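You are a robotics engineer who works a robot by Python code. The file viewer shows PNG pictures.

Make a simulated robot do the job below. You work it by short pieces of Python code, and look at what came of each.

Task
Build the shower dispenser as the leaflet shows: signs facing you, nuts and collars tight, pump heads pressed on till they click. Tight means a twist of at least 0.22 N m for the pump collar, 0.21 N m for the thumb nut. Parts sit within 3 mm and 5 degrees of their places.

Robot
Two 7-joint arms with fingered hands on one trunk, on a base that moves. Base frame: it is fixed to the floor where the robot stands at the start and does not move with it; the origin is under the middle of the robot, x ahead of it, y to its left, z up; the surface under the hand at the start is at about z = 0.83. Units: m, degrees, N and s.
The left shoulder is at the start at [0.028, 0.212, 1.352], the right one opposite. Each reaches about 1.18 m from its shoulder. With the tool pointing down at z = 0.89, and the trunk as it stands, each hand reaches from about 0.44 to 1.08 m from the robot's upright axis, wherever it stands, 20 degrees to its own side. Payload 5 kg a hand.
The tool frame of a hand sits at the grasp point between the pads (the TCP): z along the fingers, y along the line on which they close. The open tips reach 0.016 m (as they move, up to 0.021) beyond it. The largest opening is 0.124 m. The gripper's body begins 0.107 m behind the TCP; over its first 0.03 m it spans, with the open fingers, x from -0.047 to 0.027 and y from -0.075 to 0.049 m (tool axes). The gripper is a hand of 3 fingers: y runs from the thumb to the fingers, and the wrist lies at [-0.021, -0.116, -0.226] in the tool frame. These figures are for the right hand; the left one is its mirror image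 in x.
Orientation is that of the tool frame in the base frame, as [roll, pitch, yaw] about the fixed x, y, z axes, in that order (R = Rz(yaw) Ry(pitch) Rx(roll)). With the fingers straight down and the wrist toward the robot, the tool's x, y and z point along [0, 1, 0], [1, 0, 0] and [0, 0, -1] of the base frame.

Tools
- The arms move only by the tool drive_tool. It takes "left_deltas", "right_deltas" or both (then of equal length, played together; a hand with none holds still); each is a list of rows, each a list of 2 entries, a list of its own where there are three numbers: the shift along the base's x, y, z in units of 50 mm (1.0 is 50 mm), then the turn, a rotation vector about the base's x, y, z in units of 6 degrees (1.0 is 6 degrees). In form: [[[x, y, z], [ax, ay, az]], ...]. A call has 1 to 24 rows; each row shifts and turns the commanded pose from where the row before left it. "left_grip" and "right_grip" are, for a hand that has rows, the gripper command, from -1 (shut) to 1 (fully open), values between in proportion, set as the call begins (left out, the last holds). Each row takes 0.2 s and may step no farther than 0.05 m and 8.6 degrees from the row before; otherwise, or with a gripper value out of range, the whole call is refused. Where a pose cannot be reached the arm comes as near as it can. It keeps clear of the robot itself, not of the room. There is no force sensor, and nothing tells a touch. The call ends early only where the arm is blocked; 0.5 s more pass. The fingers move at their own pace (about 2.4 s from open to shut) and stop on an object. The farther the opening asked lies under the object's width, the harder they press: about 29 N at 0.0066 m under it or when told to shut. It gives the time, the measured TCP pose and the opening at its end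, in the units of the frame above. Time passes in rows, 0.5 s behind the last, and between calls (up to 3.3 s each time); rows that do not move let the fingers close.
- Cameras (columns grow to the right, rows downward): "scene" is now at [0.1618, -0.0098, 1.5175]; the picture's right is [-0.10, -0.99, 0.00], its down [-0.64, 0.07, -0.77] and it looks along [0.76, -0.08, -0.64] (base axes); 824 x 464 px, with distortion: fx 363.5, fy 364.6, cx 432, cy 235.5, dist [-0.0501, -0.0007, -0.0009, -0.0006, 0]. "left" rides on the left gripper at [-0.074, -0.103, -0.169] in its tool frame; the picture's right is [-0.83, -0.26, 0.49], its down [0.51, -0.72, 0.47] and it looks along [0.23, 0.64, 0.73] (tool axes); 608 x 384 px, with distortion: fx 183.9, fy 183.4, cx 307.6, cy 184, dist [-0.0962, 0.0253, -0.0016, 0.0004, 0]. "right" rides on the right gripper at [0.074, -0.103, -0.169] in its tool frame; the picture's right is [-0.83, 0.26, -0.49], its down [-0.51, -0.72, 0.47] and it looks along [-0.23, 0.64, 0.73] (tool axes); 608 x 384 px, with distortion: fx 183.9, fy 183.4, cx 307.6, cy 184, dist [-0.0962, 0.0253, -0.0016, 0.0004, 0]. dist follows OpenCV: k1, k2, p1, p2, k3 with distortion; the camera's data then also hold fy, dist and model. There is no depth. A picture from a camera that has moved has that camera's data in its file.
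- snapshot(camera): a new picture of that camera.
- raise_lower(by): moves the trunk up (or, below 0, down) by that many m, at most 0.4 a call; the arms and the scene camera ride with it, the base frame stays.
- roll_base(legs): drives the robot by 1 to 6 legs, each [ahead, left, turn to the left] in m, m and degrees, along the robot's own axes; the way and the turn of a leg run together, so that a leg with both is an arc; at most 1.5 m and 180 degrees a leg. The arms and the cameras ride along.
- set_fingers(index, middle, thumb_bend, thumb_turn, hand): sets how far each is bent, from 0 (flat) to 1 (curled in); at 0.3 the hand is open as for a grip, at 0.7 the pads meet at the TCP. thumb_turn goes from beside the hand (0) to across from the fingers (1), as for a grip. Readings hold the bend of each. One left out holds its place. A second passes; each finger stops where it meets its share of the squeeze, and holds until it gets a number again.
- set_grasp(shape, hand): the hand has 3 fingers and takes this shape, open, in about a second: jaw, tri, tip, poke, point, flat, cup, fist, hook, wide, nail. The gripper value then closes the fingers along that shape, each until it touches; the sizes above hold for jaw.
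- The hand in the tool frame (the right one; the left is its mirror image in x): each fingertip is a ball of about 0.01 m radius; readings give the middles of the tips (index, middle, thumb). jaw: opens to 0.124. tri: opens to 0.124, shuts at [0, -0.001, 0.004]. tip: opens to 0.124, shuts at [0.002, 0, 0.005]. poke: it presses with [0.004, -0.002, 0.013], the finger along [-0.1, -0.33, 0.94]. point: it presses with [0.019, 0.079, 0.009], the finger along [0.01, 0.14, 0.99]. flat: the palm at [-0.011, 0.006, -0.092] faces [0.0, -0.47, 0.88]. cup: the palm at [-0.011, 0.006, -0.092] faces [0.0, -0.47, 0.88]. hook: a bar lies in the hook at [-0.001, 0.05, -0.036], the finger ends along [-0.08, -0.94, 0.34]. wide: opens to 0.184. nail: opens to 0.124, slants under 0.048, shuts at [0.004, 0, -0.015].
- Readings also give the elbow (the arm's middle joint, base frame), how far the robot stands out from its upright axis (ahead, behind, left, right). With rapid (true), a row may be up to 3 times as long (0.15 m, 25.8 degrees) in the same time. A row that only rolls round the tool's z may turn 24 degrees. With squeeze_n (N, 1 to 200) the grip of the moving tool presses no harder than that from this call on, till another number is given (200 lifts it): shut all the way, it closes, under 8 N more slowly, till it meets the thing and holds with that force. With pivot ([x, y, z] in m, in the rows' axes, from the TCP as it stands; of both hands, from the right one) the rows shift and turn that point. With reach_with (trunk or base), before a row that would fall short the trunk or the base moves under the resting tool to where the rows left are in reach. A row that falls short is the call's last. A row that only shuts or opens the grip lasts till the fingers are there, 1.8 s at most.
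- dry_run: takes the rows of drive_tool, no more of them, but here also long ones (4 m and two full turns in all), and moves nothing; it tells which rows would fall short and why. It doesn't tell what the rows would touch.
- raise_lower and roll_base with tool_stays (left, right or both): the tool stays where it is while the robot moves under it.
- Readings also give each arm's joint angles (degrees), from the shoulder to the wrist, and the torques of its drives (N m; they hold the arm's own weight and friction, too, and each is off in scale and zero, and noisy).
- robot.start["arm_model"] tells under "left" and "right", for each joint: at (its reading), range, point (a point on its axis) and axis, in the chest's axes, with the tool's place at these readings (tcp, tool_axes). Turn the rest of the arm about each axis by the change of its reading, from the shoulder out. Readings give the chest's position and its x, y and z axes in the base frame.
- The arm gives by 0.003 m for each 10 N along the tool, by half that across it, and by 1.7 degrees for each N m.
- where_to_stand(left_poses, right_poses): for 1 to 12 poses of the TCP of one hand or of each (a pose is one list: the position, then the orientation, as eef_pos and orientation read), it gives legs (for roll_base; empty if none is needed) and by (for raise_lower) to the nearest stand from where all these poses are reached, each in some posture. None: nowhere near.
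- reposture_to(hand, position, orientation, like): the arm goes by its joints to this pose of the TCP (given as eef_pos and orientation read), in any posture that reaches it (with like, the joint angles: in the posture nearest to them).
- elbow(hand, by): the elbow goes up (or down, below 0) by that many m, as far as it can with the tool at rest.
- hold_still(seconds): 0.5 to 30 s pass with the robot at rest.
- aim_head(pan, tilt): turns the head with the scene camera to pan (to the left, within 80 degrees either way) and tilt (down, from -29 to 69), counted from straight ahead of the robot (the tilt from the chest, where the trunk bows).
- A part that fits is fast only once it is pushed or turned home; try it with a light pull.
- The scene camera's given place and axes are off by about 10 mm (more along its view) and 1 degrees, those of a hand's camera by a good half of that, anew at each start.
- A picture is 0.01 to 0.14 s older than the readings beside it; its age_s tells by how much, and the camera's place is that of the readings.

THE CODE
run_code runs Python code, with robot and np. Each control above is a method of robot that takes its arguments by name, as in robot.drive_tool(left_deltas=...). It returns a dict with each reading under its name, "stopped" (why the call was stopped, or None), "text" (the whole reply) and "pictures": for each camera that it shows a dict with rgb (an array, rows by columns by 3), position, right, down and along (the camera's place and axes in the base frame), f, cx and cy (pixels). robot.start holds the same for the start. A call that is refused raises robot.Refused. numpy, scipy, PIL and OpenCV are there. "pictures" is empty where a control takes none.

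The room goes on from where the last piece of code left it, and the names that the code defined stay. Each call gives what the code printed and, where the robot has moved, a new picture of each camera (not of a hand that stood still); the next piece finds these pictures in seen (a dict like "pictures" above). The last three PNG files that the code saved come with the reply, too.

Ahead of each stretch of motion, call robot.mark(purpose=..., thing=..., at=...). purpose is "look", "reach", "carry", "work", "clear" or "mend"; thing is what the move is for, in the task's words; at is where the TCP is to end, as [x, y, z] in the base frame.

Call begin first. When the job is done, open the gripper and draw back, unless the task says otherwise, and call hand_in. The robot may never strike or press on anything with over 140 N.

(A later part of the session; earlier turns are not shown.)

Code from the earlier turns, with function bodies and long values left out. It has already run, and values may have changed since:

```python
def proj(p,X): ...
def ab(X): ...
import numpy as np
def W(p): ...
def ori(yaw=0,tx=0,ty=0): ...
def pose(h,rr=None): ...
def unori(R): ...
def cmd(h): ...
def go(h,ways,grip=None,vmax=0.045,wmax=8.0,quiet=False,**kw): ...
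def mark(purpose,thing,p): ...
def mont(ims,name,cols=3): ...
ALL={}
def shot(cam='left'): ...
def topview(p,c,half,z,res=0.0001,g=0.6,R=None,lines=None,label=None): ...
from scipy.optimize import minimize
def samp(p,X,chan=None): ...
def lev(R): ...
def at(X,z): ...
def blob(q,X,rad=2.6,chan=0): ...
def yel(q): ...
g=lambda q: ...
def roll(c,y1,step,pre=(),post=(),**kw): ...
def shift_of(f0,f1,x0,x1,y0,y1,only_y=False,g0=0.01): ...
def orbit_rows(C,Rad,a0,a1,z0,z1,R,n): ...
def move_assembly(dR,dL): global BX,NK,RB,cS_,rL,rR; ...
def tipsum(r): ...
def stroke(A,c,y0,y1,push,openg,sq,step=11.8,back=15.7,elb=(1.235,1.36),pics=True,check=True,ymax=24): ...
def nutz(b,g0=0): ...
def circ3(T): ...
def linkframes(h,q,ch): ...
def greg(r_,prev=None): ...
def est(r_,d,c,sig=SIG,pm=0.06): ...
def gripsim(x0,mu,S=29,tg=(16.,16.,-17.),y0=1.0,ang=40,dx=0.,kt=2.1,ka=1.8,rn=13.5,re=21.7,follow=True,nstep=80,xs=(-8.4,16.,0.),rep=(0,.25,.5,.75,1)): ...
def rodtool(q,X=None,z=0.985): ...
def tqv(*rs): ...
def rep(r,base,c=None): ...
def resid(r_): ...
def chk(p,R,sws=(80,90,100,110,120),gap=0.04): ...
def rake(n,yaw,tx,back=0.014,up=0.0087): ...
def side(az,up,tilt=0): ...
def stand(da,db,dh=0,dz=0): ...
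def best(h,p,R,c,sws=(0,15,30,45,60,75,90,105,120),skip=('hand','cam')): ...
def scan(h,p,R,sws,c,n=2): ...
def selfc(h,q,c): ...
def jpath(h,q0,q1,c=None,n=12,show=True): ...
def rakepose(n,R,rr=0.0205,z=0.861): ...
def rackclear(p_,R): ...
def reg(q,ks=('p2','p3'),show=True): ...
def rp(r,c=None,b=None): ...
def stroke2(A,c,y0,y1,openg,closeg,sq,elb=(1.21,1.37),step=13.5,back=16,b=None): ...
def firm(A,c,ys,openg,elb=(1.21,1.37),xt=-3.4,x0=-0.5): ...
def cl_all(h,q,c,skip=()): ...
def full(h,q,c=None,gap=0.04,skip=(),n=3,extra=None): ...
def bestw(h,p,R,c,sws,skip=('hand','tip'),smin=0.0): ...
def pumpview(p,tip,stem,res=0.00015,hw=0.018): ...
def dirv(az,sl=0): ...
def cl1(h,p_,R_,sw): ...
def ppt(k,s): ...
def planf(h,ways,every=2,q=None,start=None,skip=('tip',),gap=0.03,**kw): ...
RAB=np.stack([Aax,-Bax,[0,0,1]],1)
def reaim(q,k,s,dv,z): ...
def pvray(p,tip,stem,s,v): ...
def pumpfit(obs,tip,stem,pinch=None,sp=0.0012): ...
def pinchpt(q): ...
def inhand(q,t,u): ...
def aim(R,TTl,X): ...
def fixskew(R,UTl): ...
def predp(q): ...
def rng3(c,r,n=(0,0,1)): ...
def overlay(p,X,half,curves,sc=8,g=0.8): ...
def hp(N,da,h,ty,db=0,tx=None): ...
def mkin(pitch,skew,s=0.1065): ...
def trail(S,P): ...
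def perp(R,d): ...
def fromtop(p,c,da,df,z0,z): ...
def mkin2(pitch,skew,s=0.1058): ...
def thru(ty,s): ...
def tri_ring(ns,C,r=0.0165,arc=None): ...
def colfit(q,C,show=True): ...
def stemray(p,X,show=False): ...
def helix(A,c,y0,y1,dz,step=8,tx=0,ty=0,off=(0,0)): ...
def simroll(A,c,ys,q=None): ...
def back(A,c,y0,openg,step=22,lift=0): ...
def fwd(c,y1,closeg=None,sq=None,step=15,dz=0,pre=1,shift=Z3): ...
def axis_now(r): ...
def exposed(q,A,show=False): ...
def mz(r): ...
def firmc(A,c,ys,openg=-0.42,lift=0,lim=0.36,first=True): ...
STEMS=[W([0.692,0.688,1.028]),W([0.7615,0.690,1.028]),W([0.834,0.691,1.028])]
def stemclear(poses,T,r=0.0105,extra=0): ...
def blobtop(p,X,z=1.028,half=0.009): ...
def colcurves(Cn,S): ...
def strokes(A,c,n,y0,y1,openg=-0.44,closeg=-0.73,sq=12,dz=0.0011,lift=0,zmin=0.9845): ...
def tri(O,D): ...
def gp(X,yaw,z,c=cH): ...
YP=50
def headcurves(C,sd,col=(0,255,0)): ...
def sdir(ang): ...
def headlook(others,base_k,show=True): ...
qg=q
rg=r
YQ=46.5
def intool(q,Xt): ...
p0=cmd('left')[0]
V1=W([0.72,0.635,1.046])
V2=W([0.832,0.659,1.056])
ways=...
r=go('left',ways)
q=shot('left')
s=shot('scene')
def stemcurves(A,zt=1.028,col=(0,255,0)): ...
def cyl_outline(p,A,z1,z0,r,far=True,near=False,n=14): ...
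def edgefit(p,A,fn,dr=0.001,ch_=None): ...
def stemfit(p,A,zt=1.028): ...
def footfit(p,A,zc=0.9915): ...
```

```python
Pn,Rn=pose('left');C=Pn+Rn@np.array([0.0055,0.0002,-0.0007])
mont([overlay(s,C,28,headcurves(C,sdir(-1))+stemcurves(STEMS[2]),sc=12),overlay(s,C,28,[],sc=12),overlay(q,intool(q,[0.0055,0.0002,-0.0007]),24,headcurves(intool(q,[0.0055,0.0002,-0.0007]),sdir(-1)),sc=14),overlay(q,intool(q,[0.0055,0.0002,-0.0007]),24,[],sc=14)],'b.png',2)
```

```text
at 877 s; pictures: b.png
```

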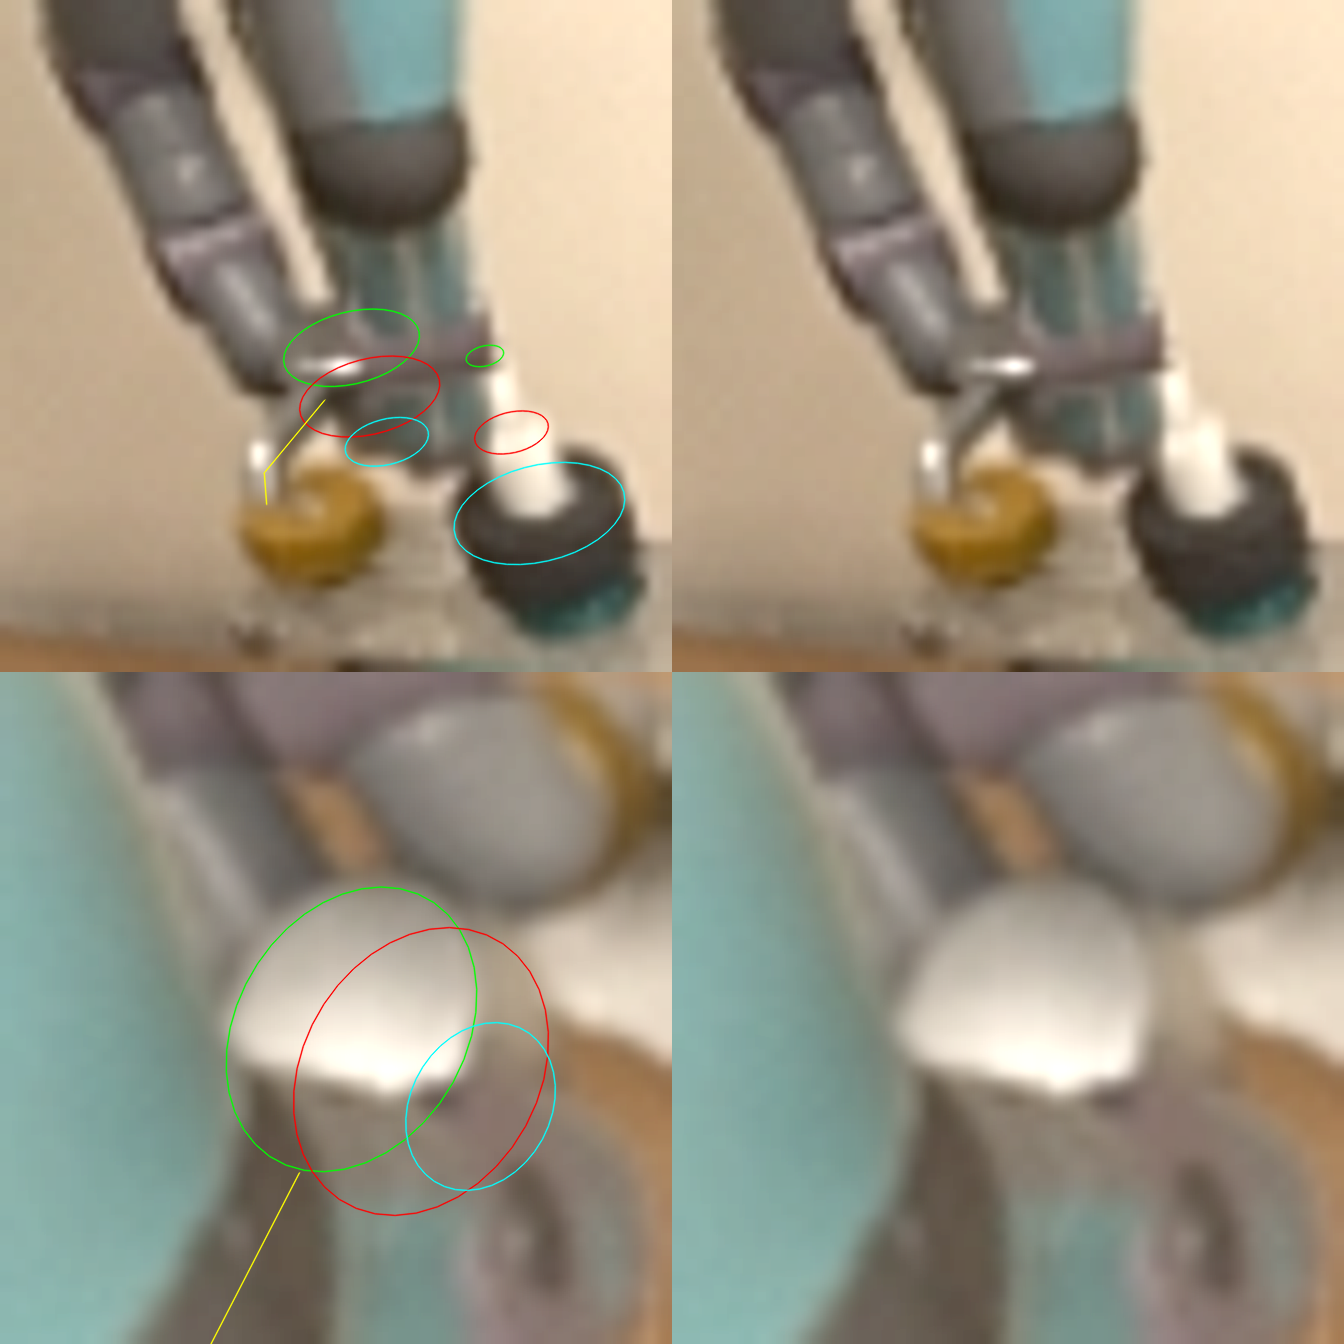

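```python
res=[];ims=[]
for i in list(range(189,193))+list(range(194,203))+list(range(208,219))+list(range(223,234)):
    p=ALL['L%d'%i];P,R=p['pose'];cc=circ3(p['tips']*1000)[0];A=P+R@np.r_[cc/1000,0.0045]
    X,dr,sc=stemfit(p,A);t=R.T@(X-at(A,1.028))*1000
    u=np.array([0.58,0.81]);res.append([i,unori(R)[0],t[:2]@u,t[0]*u[1]-t[1]*u[0],dr,sc,P[2]])
    if i in(189,198,208,218,223,233): ims.append(overlay(p,X,20,[(rng3(X,0.0035),(0,255,0))],sc=10))
res=np.array(res);np.set_printoptions(suppress=True);print(res.round(3))
g=res[res[:,5]>np.median(res[:,5])*0.6];print(np.median(g[:,2:4],0),g[:,2:4].std(0),len(g))
mont(ims,'a.png',3)
```

```text
[[189.     55.352   0.436  -0.945  -0.011   0.473   1.006]
 [190.    -71.071  -0.962  -2.444  -0.257   0.538   1.003]
 [191.    -71.444  -3.465  -1.875   0.096   0.464   1.006]
 [192.    -71.459   0.8    -1.912  -0.679   0.499   1.006]
 [194.    -77.153  -0.869  -2.771  -2.332   0.59    0.998]
 [195.    -77.589  -2.089  -3.29   -2.197   0.62    0.997]
 [196.    -77.348  -5.626  -4.958  -2.094   0.513   0.997]
 [197.    -77.498  -1.35   -3.946  -2.318   0.552   0.996]
 [198.    -14.383 -15.918  -3.373   1.786   0.735   0.992]
 [199.    -45.507 -13.259  -6.041  -1.764   0.839   0.992]
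 [200.    -77.505  -5.799  -5.954   0.434   0.281   0.99 ]
 [201.    -77.436  -5.38   -7.151   1.219   0.216   0.991]
 [202.    -76.965  -7.671  -3.282  -2.338   0.616   0.99 ]
 [208.     58.263  -3.041  -2.965  -2.045   0.31    1.004]
 [209.    -69.453  -2.842  -2.958   0.411   0.305   1.004]
 [210.    -69.482   0.871  -3.533  -0.995   0.567   1.007]
 [211.    -75.64   -0.267  -3.077  -2.246   0.473   0.999]
 [212.    -75.631   0.778  -3.843  -2.201   0.698   0.998]
 [213.    -75.377  -3.774  -3.265  -2.22    0.478   0.997]
 [214.    -75.266  -4.972  -3.879  -2.22    0.526   0.995]
 [215.    -73.229 -12.976  -4.092  -0.755   0.491   0.995]
 [216.    -73.444  -7.347  -2.282  -2.28    0.502   0.994]
 [217.    -73.158  -5.842  -4.275  -1.995   0.26    0.993]
 [218.    -48.961   1.324  -7.589  -1.799   0.213   0.991]
 [223.     58.727   0.745  -1.403  -1.03    0.546   1.004]
 [224.    -69.505   0.348  -2.722  -2.229   0.601   1.002]
 [225.    -69.438  -0.609  -2.146  -0.688   0.643   1.006]
 [226.    -77.179  -4.752  -0.905   0.249   0.25    0.999]
 [227.    -77.202  -5.214  -3.489  -1.92    0.432   0.999]
 [228.    -77.447  -4.853  -0.597   0.695   0.304   1.   ]
 [229.    -77.241  -0.099  -3.329  -2.414   0.742   0.995]
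 [230.    -77.285  -0.635  -3.563  -2.308   0.515   0.994]
 [231.    -77.495   0.59   -2.843  -1.876   0.804   0.992]
 [232.    -77.228  -3.211  -7.691   0.251   0.251   0.992]
 [233.    -42.689  -2.123  -2.448  -2.247   0.937   0.991]]
[-1.35   -3.2647] [4.5584 1.0353] 27
at 877 s; pictures: a.png
```

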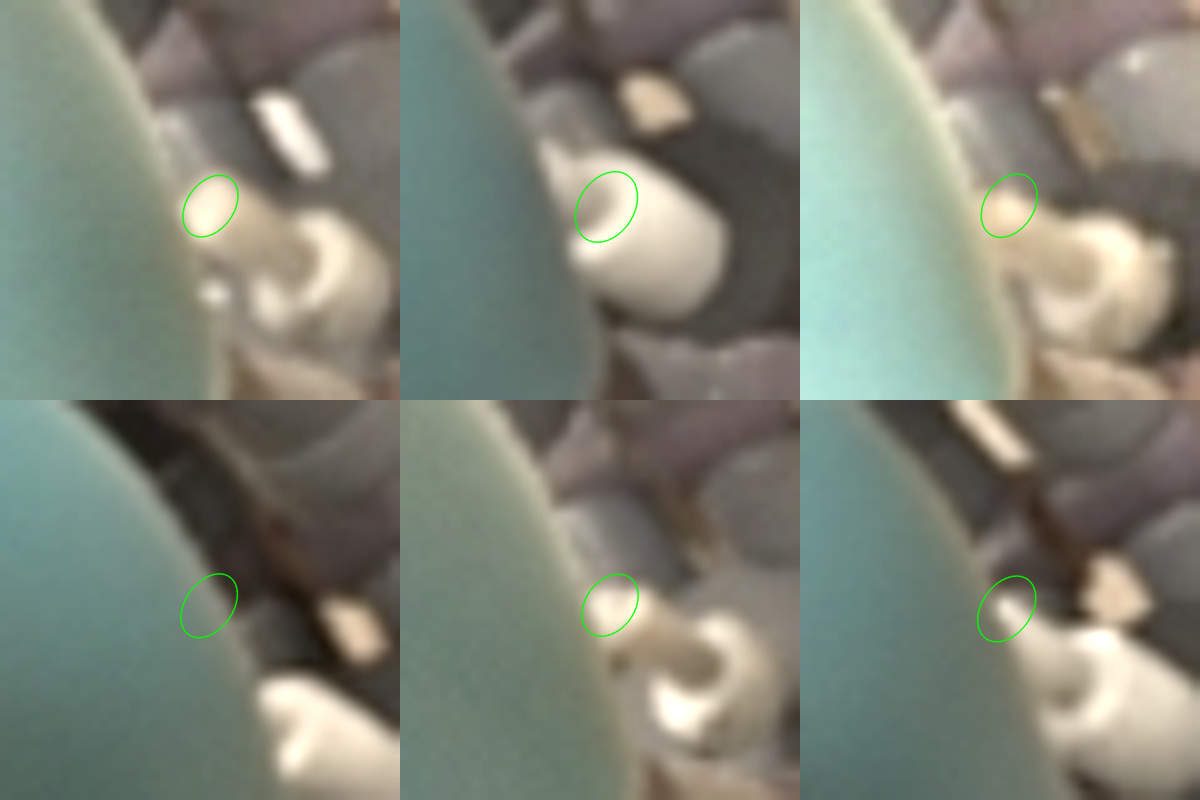

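```python
def collarfit(p,A,zc=0.9915):
    def fn(X,dr):
        P,N=cyl_outline(p,X,zc,zc-0.012,0.0165+dr,n=30);return P,-N
    return edgefit(p,at(A,zc),fn)
ims=[];SF=[]
for k in range(3):
    a=stemfit(q,STEMS[k],1.0285);b=collarfit(q,a[0]);print(k,ab(a[0]).round(4),round(a[1],2),round(a[2],2),'collar',ab(b[0]).round(4),round(b[1],2),round(b[2],2));SF.append(a[0])
    ims.append(overlay(q,at(a[0],1.012),24,stemcurves(a[0],1.0285),sc=10))
    ims.append(topview(q,a[0],(0.024,0.024),1.0285,res=0.0001,R=RAB,g=1.5,lines=[rng3(a[0],0.0035)]))
mont(ims[0::2]+ims[1::2],'a.png',3)
```

```text
0 [0.6915 0.6903 1.0285] -0.36 1.32 collar [0.6911 0.6899 0.9915] 0.52 0.83
1 [0.7637 0.6909 1.0285] -0.37 1.37 collar [0.7634 0.6913 0.9915] 0.44 0.35
2 [0.8343 0.6924 1.0285] 0.08 0.69 collar [0.8357 0.6926 0.9915] 0.31 0.29
at 877 s; pictures: a.png
```

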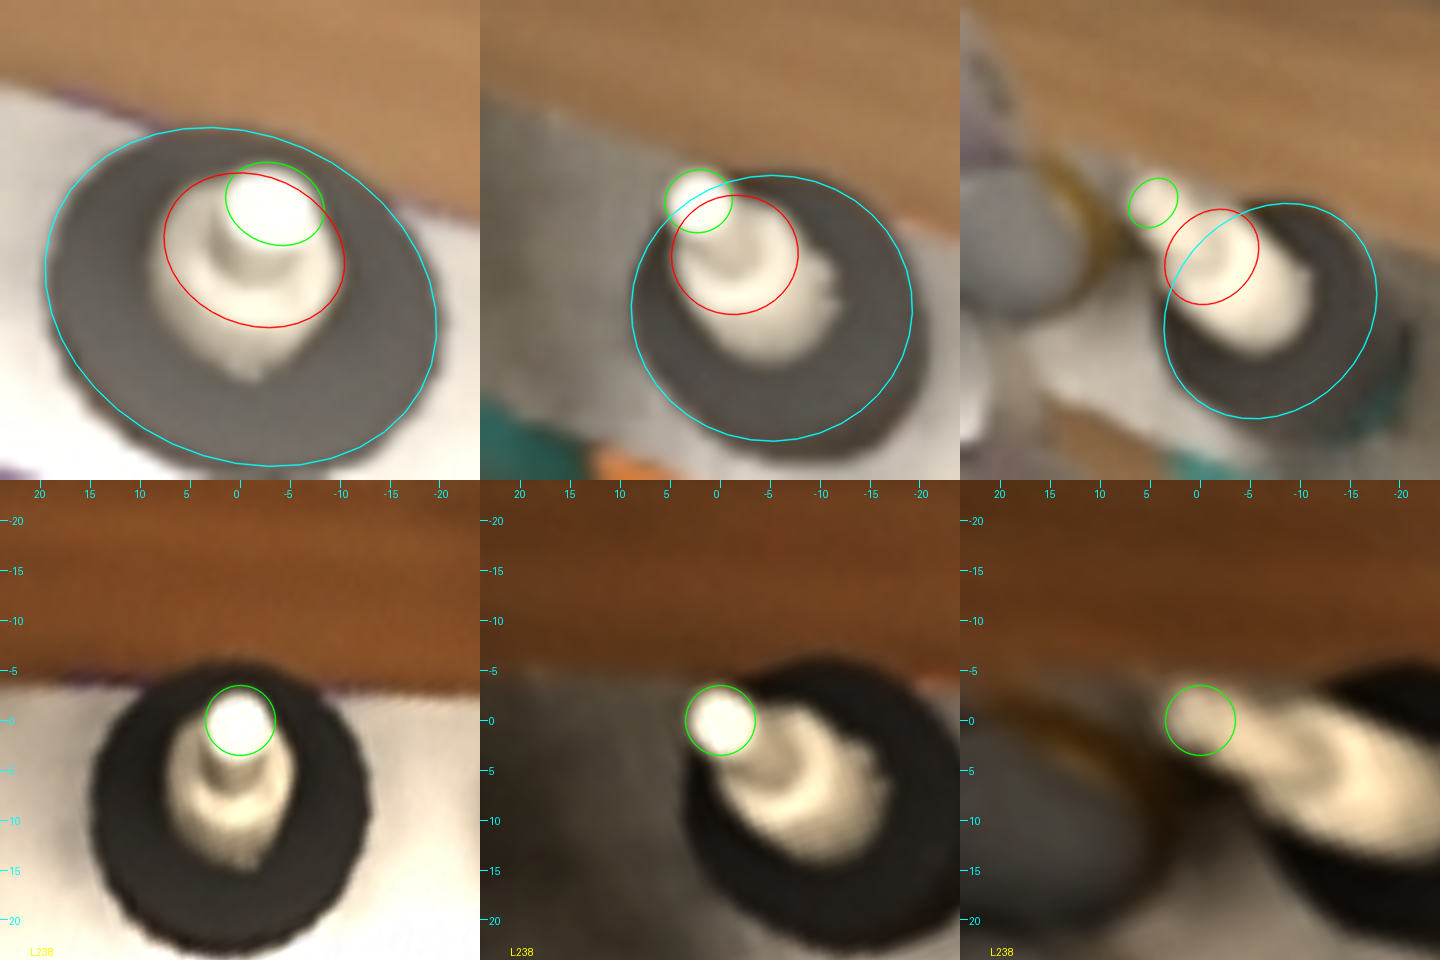

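```python
hole=np.array([0.0055,0.0002,0.0])
S3=W([0.8345,0.6924,1.0285]);REF=[SF[0].copy(),SF[1].copy()];qref=q
def herr(q,S,ref,ks=(0,1),hole=hole):
    d=np.mean([stemfit(q,X,1.0285)[0]-X for X in ref],0);Sx=S+d;h=intool(q,hole);e=Sx-h;e[2]=0
    print(q['name'],'shift of refs',(ab(d)*1000).round(1),'stem-head',(ab(e)*1000).round(1),'cam z %.4f'%q['pose'][0][2]);return e
e=herr(q,S3,REF)
pc,Rc=cmd('left');tgt=at(pc+e,1.0545)
r=go('left',[(at(pc+0.7*e,1.056),Rc,1),(tgt,Rc,1)],quiet=True);rp(r);q=shot('left');e=herr(q,S3,REF);print([ab(stemfit(q,X,1.0285)[0]-X).round(4) for X in REF])
mont([overlay(q,at(S3,1.03),36,stemcurves(S3,1.0285),sc=9),overlay(q,at(S3,1.03),36,[],sc=9)],'a.png',2)
```

```text
L238 shift of refs [ 0. -0.  0.] stem-head [-0.4 38.4  0. ] cam z 1.0546
t 877.9 yaw 48 tips x [-8.8 16.1 -0.9] y [ 15.4  18.2 -20. ] (array([5.5, 0. ]), 21.0) z 1.0534 off [-2.9 -2.4 -1.1] | F tool [-0.5 -0.3 -0.4] Mz cw -0.03 +-0.08 chi 2.9 elb 1.30
L239 shift of refs [-0.2 -0.9  0. ] stem-head [-0.1  0.   0. ] cam z 1.0528
[array([-0.0007, -0.0017,  0.    ]), array([ 0.0003, -0.    ,  0.    ])]
at 878 s; pictures: scene, left, a.png
```

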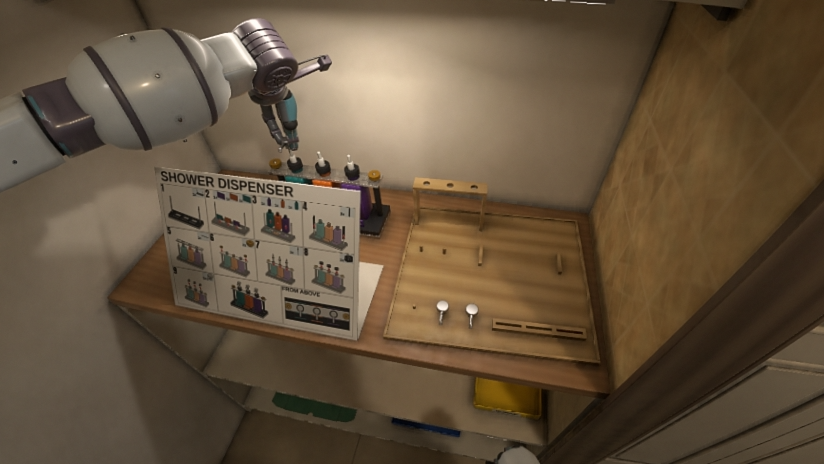

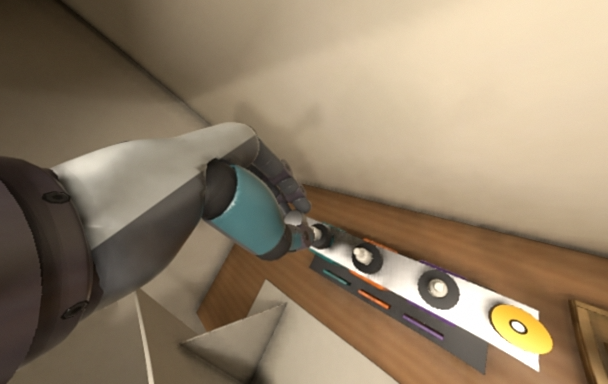

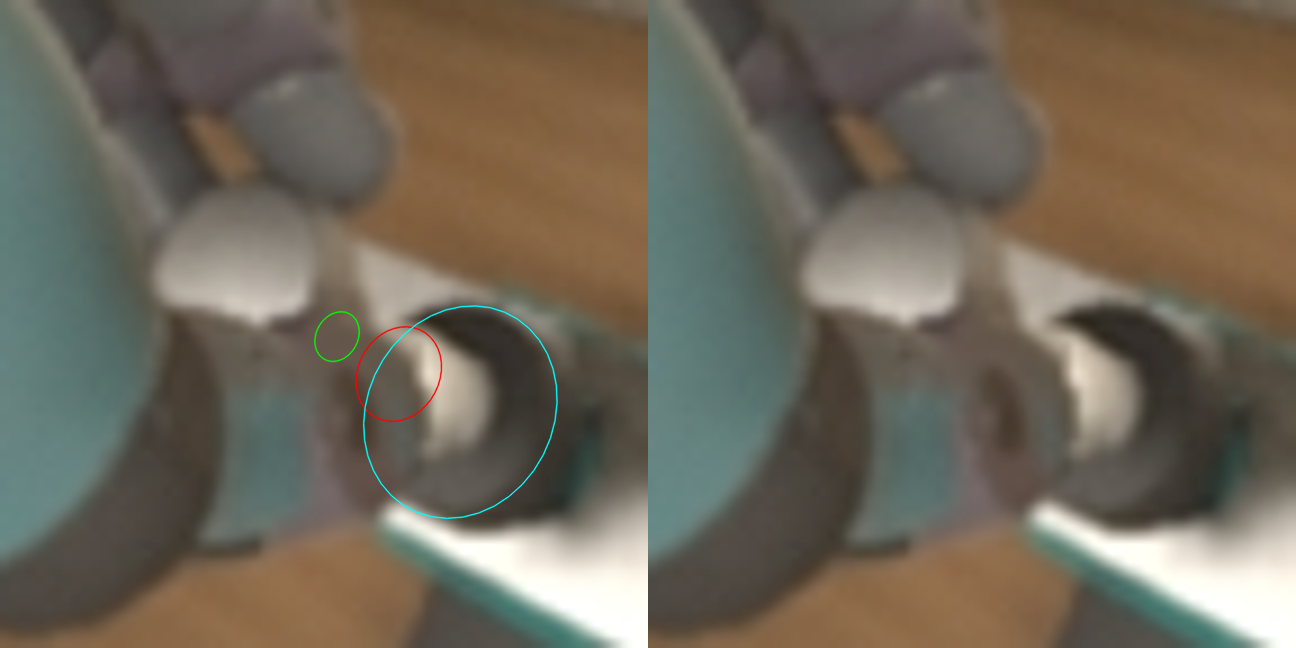

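```python
def patchshift(p0,p1,X,half=0.02,res=0.0002,mask=None):
    "level shift of a flat patch between two pictures (plane z of X)"
    g=np.arange(-half,half+1e-9,res*3);U,V=np.meshgrid(g,g);D=np.stack([U.ravel(),V.ravel(),0*U.ravel()],1)@RAB.T
    if mask is not None: D=D[mask(U.ravel(),V.ravel())]
    A=np.log(samp(p0,X+D).clip(5));A-=A.mean(0)
    def f(x):
        B=np.log(samp(p1,X+D+RAB@np.array([x[0],x[1],0])/1000).clip(5));B-=B.mean(0);return -(A*B).sum()/np.sqrt((A*A).sum()*(B*B).sum())
    b=minimize(f,[0,0],method='Nelder-Mead',options=dict(xatol=0.01,initial_simplex=[[0,0],[1,0],[0,1]]));return b.x.round(2),round(-b.fun,3)
print(RAB.round(3))
for k in (0,1):
    print(k,(ab(collarfit(q,SF[k])[0]-collarfit(qref,SF[k])[0])*1000).round(1),patchshift(qref,q,at(SF[k],0.9915),mask=lambda u,v:(np.hypot(u,v)>0.013)&(np.hypot(u,v)<0.02)),patchshift(qref,q,at(SF[k],1.0285),half=0.004))
print('nut',patchshift(qref,q,W([0.6355,0.688,0.985]),half=0.018))
ims=[topview(p,S3,(0.028,0.028),0.9915,res=0.0001,R=RAB,lines=[rng3(at(S3,0.9915),0.017)]) for p in (qref,q)]+[topview(p,SF[1],(0.028,0.028),1.0285,res=0.0001,R=RAB,g=1.2,lines=[rng3(SF[1],0.0035)]) for p in (qref,q)]
mont(ims,'a.png',2)
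```

```text
[[ 0.832 -0.555  0.   ]
 [ 0.555  0.832  0.   ]
 [ 0.    -0.     1.   ]]
0 [ 0.5 -0.5  0. ] (array([ 0.06, -0.93]), np.float64(0.827)) (array([-0.66, -1.45]), np.float64(0.929))
1 [0.8 0.4 0. ] (array([ 3.08, -1.83]), np.float64(0.402)) (array([-0.15,  0.17]), np.float64(0.701))
nut (array([ 0.03, -0.93]), np.float64(0.745))
at 878 s; pictures: a.png
```

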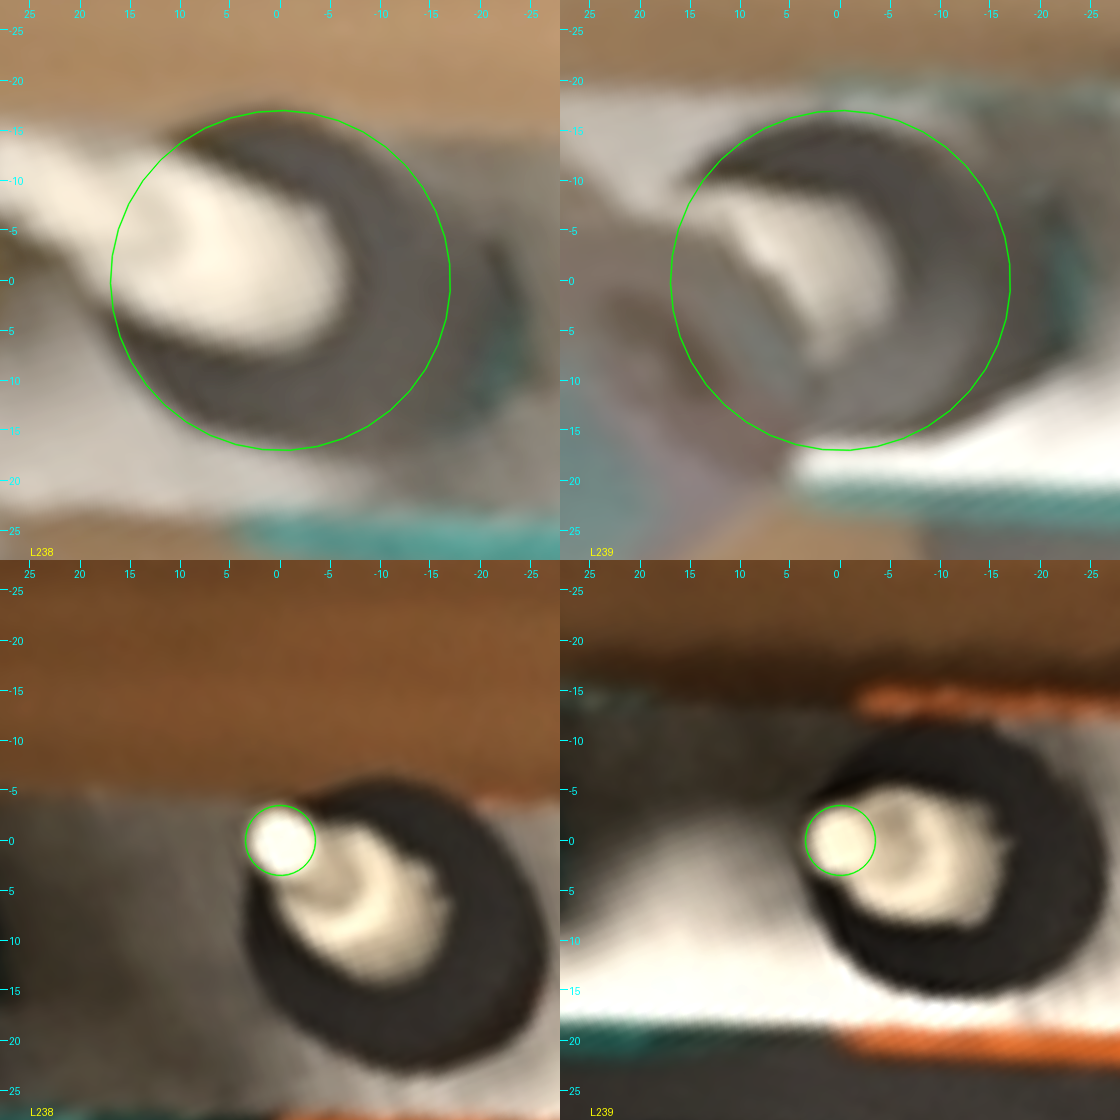

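```python
b0=resid(r)
def step(da=0,db=0,dz=0,n=1,**kw):
    pc,Rc=cmd('left');r=go('left',[(pc+RAB@np.array([da,db,dz])/1000,Rc,n)],quiet=True,**kw);rp(r,b=b0);print('   cmd z %.4f'%cmd('left')[0][2],np.round(unori(pose('left')[1]),1),r['stopped']);return r
mark('work','pump head',at(cmd('left')[0],1.036))
pc,Rc=cmd('left');d=RAB@np.array([0.0004,0.001,0])
r=go('left',[(pc+d+[0,0,-0.002],Rc,1),(pc+d+[0,0,-0.0075],Rc,2)],quiet=True);rp(r,b=b0);q=shot('left');e=herr(q,S3,REF[1:])
C=intool(q,[0.0055,0.0002,-0.0007])
mont([overlay(q,C,30,headcurves(C,sdir(-1))+stemcurves(S3,1.0285),sc=11),overlay(q,C,30,[],sc=11)],'a.png',2)
```

```text
t 878.7 yaw 48 tips x [-8.8 16.1 -1.4] y [ 15.4  18.2 -20.1] (array([ 5.6, -0.1]), 21.1) z 1.0456 off [-2.5 -0.7 -1.4] | F tool [ 0.1 -0.2  2.3] Mz cw -0.03 +-0.08 chi 0.5 elb 1.30
L240 shift of refs [ 1.  -1.2  0. ] stem-head [0.8 1.  0. ] cam z 1.0454
at 879 s; pictures: scene, left, a.png
```

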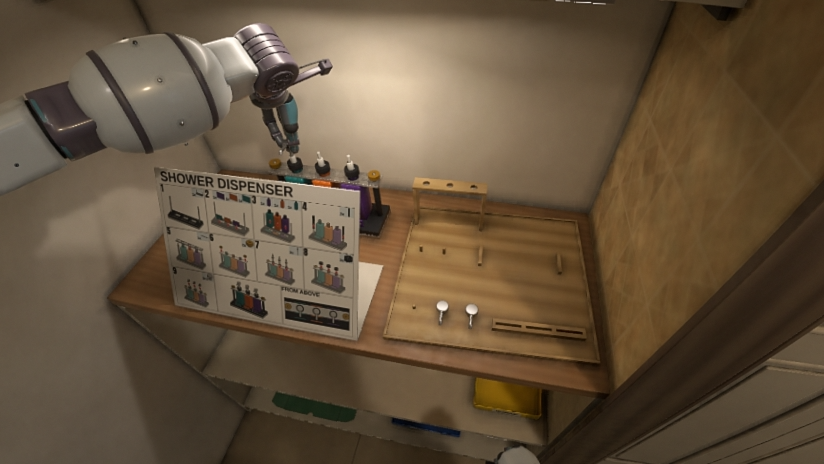

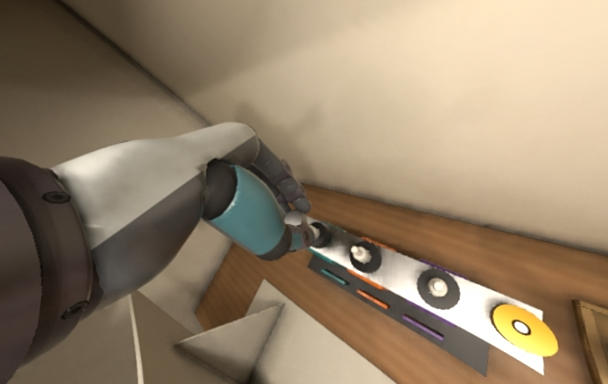

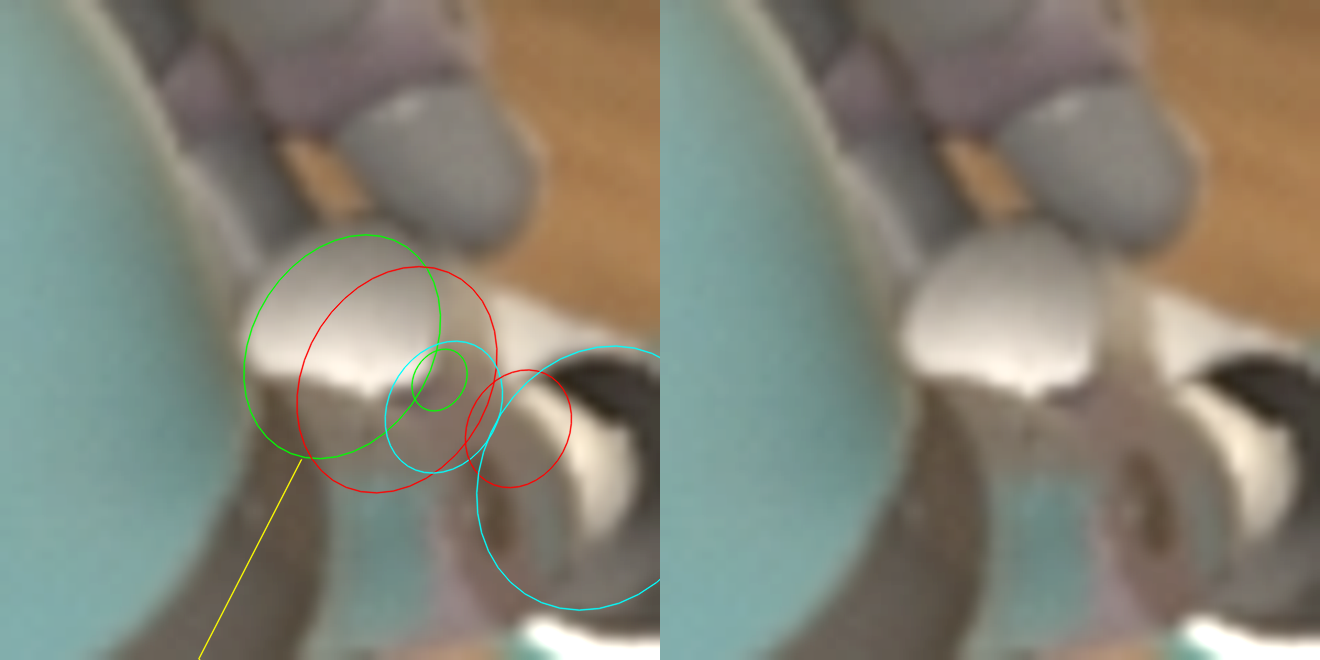

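```python
r=step(0.3,0.3,-5,2);q=shot('left');e=herr(q,S3,REF[1:])
C=intool(q,[0.0055,0.0002,-0.0007])
mont([overlay(q,C,30,headcurves(C,sdir(-1))+stemcurves(S3,1.0285),sc=11),overlay(q,C,30,[],sc=11)],'a.png',2)
```

```text
t 879.5 yaw 48 tips x [-8.7 16.2 -0.7] y [ 15.7  18.1 -19.2] (array([5.3, 0.5]), 20.6) z 1.0413 off [-2.1 -0.1 -0.7] | F tool [ 0.7 -1.5  5.9] Mz cw 0.07 +-0.08 chi 2.7 elb 1.30
   cmd z 1.0420 [47.5 -0.5  0.2] None
L241 shift of refs [1.  0.5 0. ] stem-head [-0.2  1.1  0. ] cam z 1.0428
at 880 s; pictures: scene, left, a.png
```

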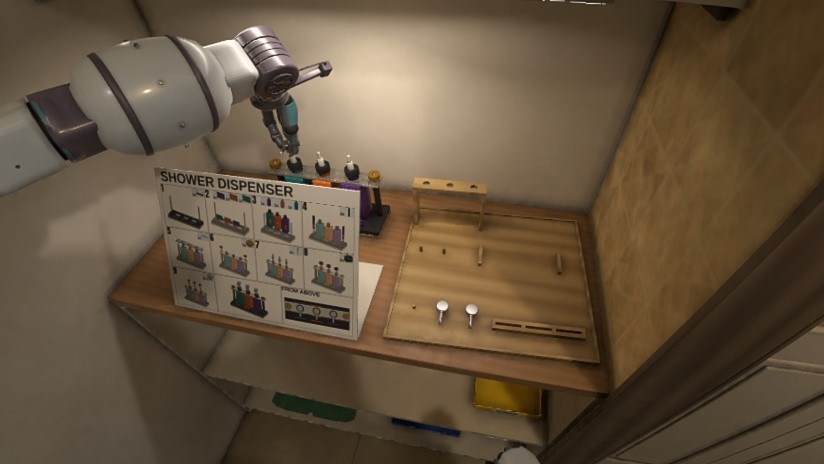

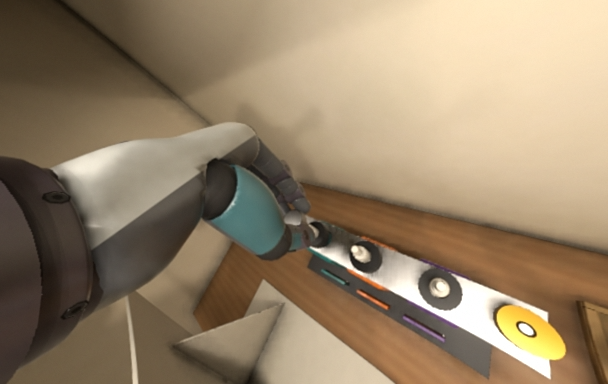

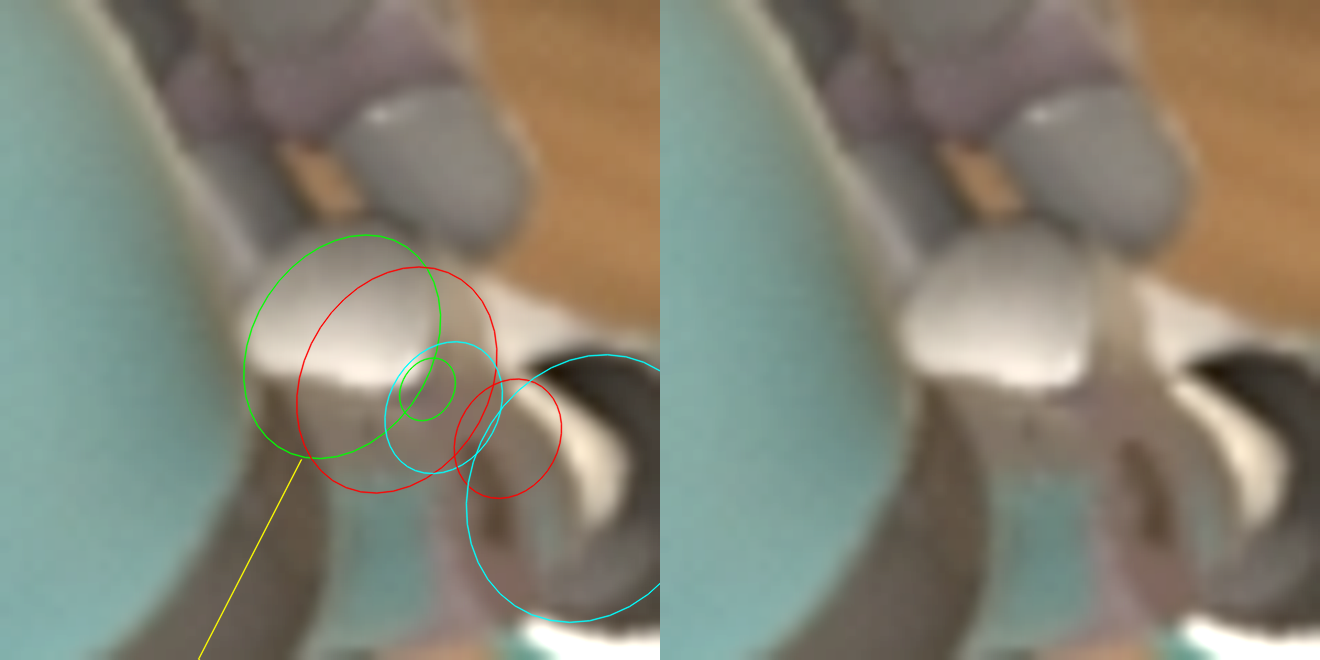

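```python
print(np.array(r['left_fingertips'])*1000,np.array(rg['left_fingertips'])*1000)
def avgshot(cam,n=4):
    ps=[shot(cam) for i in range(n)];p=ps[-1];p['rgb']=np.mean([x['rgb'].astype(float) for x in ps],0).round().astype(np.uint8);return p
s=avgshot('scene')
C=at(S3,pose('left')[0][2]+0.0018)
mont([overlay(s,at(S3,1.025),24,headcurves(C,sdir(-1))+stemcurves(S3,1.0285)+stemcurves(SF[1],1.0285),sc=14),overlay(s,at(S3,1.025),24,[],sc=14)],'b.png',2)
```

```text
[[ -8.7  15.7   5.5]
 [ 16.2  18.1   5.3]
 [ -0.7 -19.2   3. ]] [[ -8.6  15.9   5.1]
 [ 15.1  19.5   4.8]
 [ -1.2 -20.2   2.8]]
at 880 s; pictures: b.png
```

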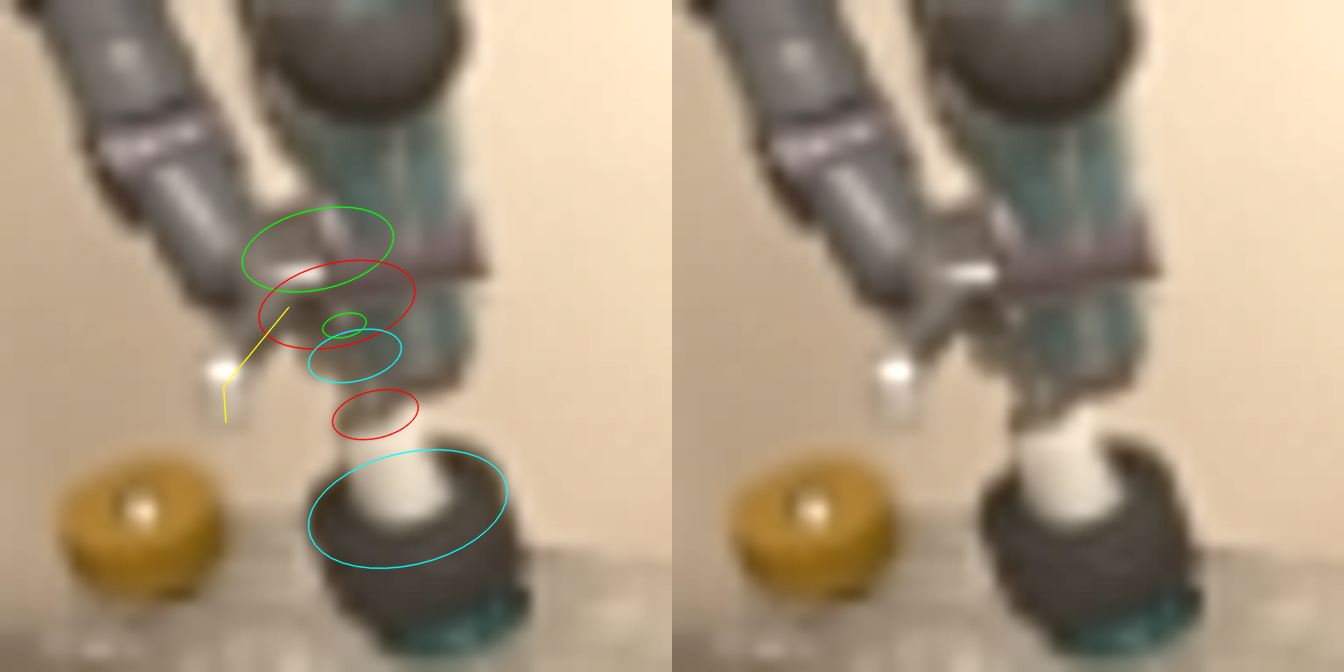

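```python
pc,Rc=cmd('left')
r=go('left',[(pc,Rc,1),(pc+[0,0,-0.005],Rc,2)],grip=-0.88,squeeze_n=26,quiet=True);rp(r,b=b0);print(cmd('left')[0][2],np.array(r['left_fingertips'])[:,2]*1000);q=shot('left');e=herr(q,S3,REF[1:])
C=intool(q,[0.0055,0.0002,-0.0007])
mont([overlay(q,C,30,headcurves(C,sdir(-1))+stemcurves(S3,1.0285),sc=11),overlay(q,C,30,[],sc=11)],'a.png',2)
```

```text
t 880.4 yaw 47 tips x [-8.7 17.1 -1.4] y [ 15.7  18.7 -18. ] (array([6.1, 1.3]), 20.6) z 1.0393 off [-2.1 -1.5  2.3] | F tool [ 0.7 -1.5 10.7] Mz cw 0.00 +-0.08 chi 2.9 elb 1.30
1.0370000000000001 [5.5 3.3 3.8]
L242 shift of refs [ 1.8 -0.7  0. ] stem-head [1.1 0.7 0. ] cam z 1.0409
at 880 s; pictures: scene, a.png
```

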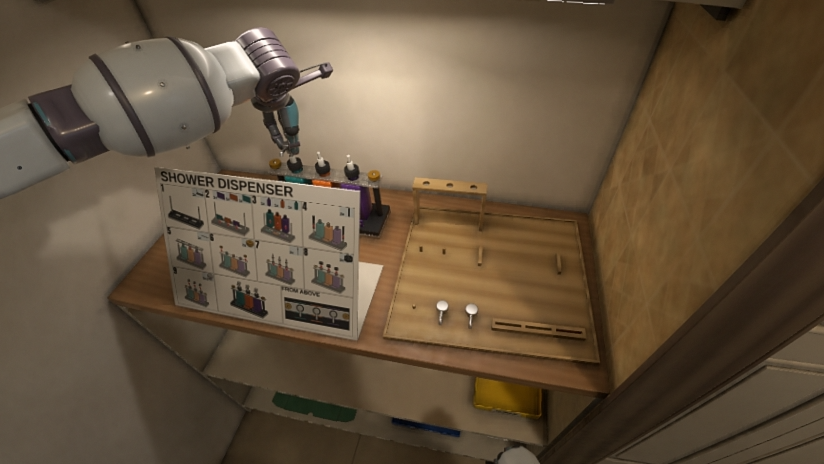

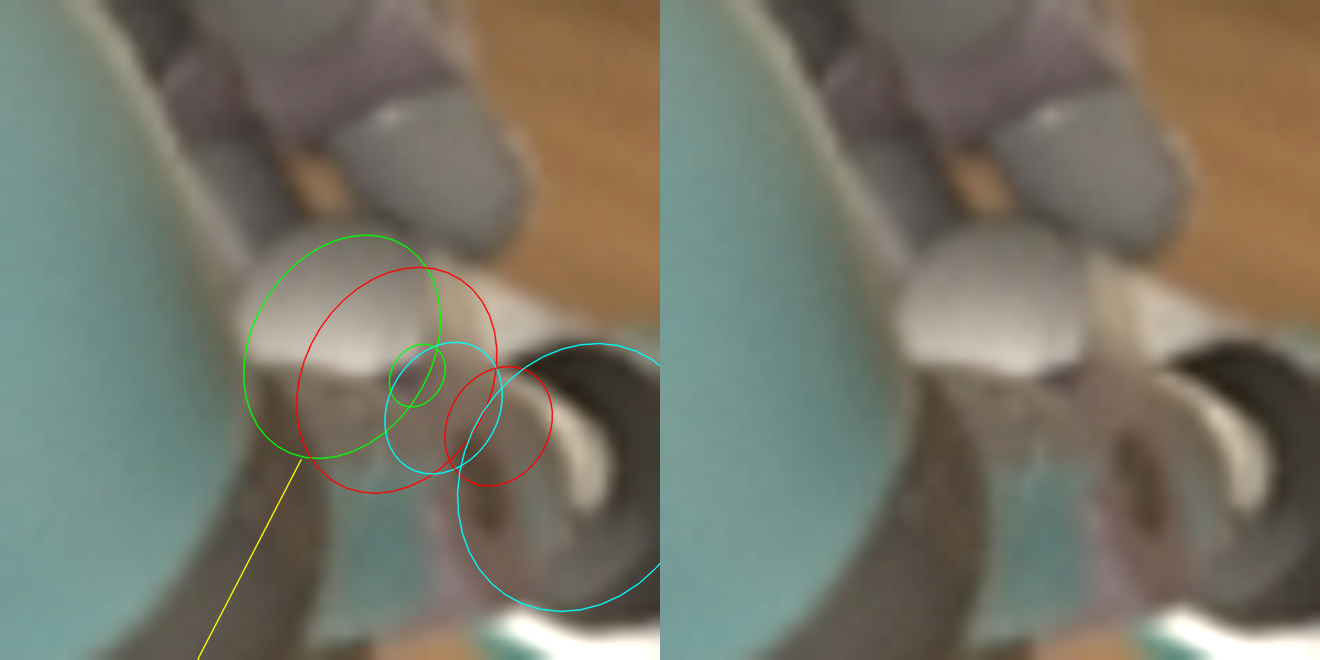

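```python
def look(S,ref):
    q=shot('left');e=herr(q,S,ref);C=intool(q,[0.0055,0.0002,-0.0007])
    mont([overlay(q,C,30,headcurves(C,sdir(-1))+stemcurves(S,1.0285),sc=11),overlay(q,C,30,[],sc=11)],'a.png',2);return q
r=step(0,0,-6,2);print(np.array(r['left_fingertips'])[:,2]*1000);q=look(S3,REF[1:])
```

```text
t 881.0 yaw 47 tips x [-8.7 17.1 -1.4] y [ 15.7  18.7 -18. ] (array([6.1, 1.3]), 20.6) z 1.0356 off [-2.8 -2.2  4.6] | F tool [ 0.2 -2.1 12.4] Mz cw 0.02 +-0.08 chi 5.2 elb 1.29
   cmd z 1.0310 [47.4 -0.8  0.1] None
[5.5 3.3 3.8]
L243 shift of refs [-0.9 -0.4  0. ] stem-head [0.7 1.2 0. ] cam z 1.0359
at 881 s; pictures: scene, left, a.png
```

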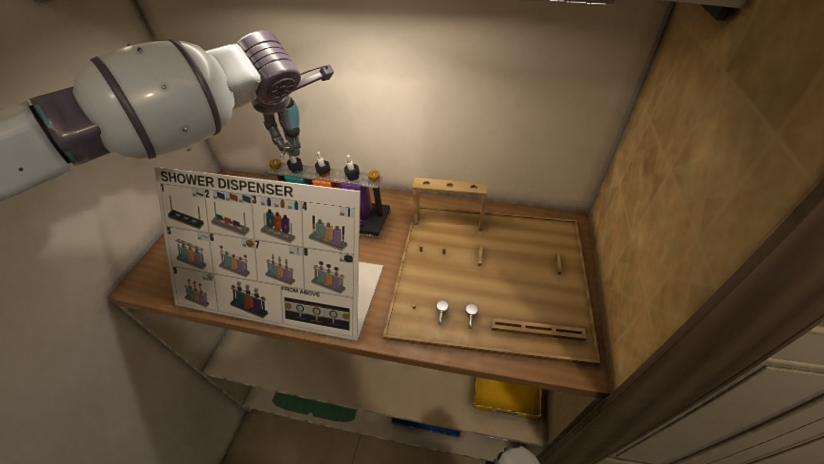

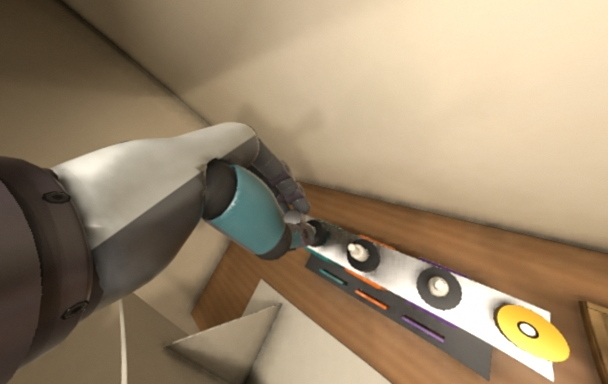

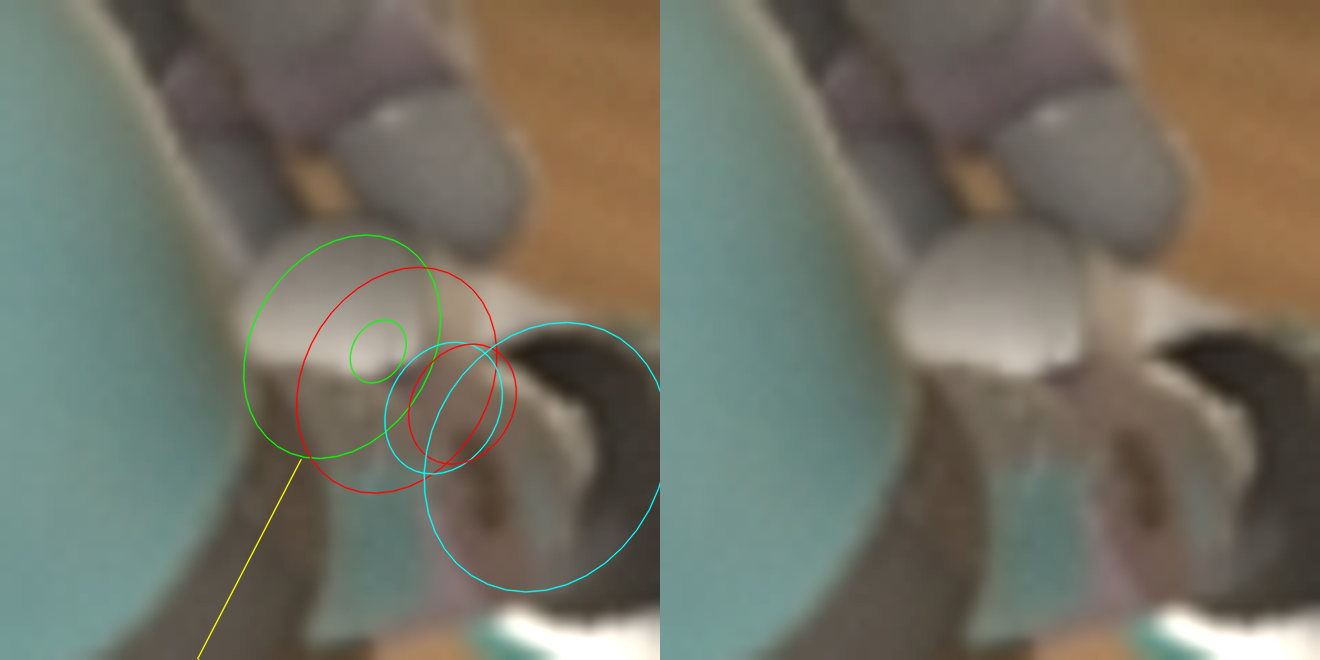

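```python
r=step(0.3,0.4,-6,2);print(np.array(r['left_fingertips'])[:,2]*1000);q=look(S3,REF[1:])
```

```text
t 881.8 yaw 47 tips x [-8.7 17.1 -1.3] y [ 15.7  18.7 -18. ] (array([6.1, 1.3]), 20.6) z 1.0357 off [-2.9 -1.9 10.7] | F tool [ 1.3 -3.4 21.9] Mz cw -0.02 +-0.08 chi 3.0 elb 1.29
   cmd z 1.0250 [47.4 -1.1  0.3] None
[5.5 3.3 2.1]
L244 shift of refs [-0.6 -1.3  0. ] stem-head [0.7 0.8 0. ] cam z 1.0353
at 882 s; pictures: scene, a.png
```

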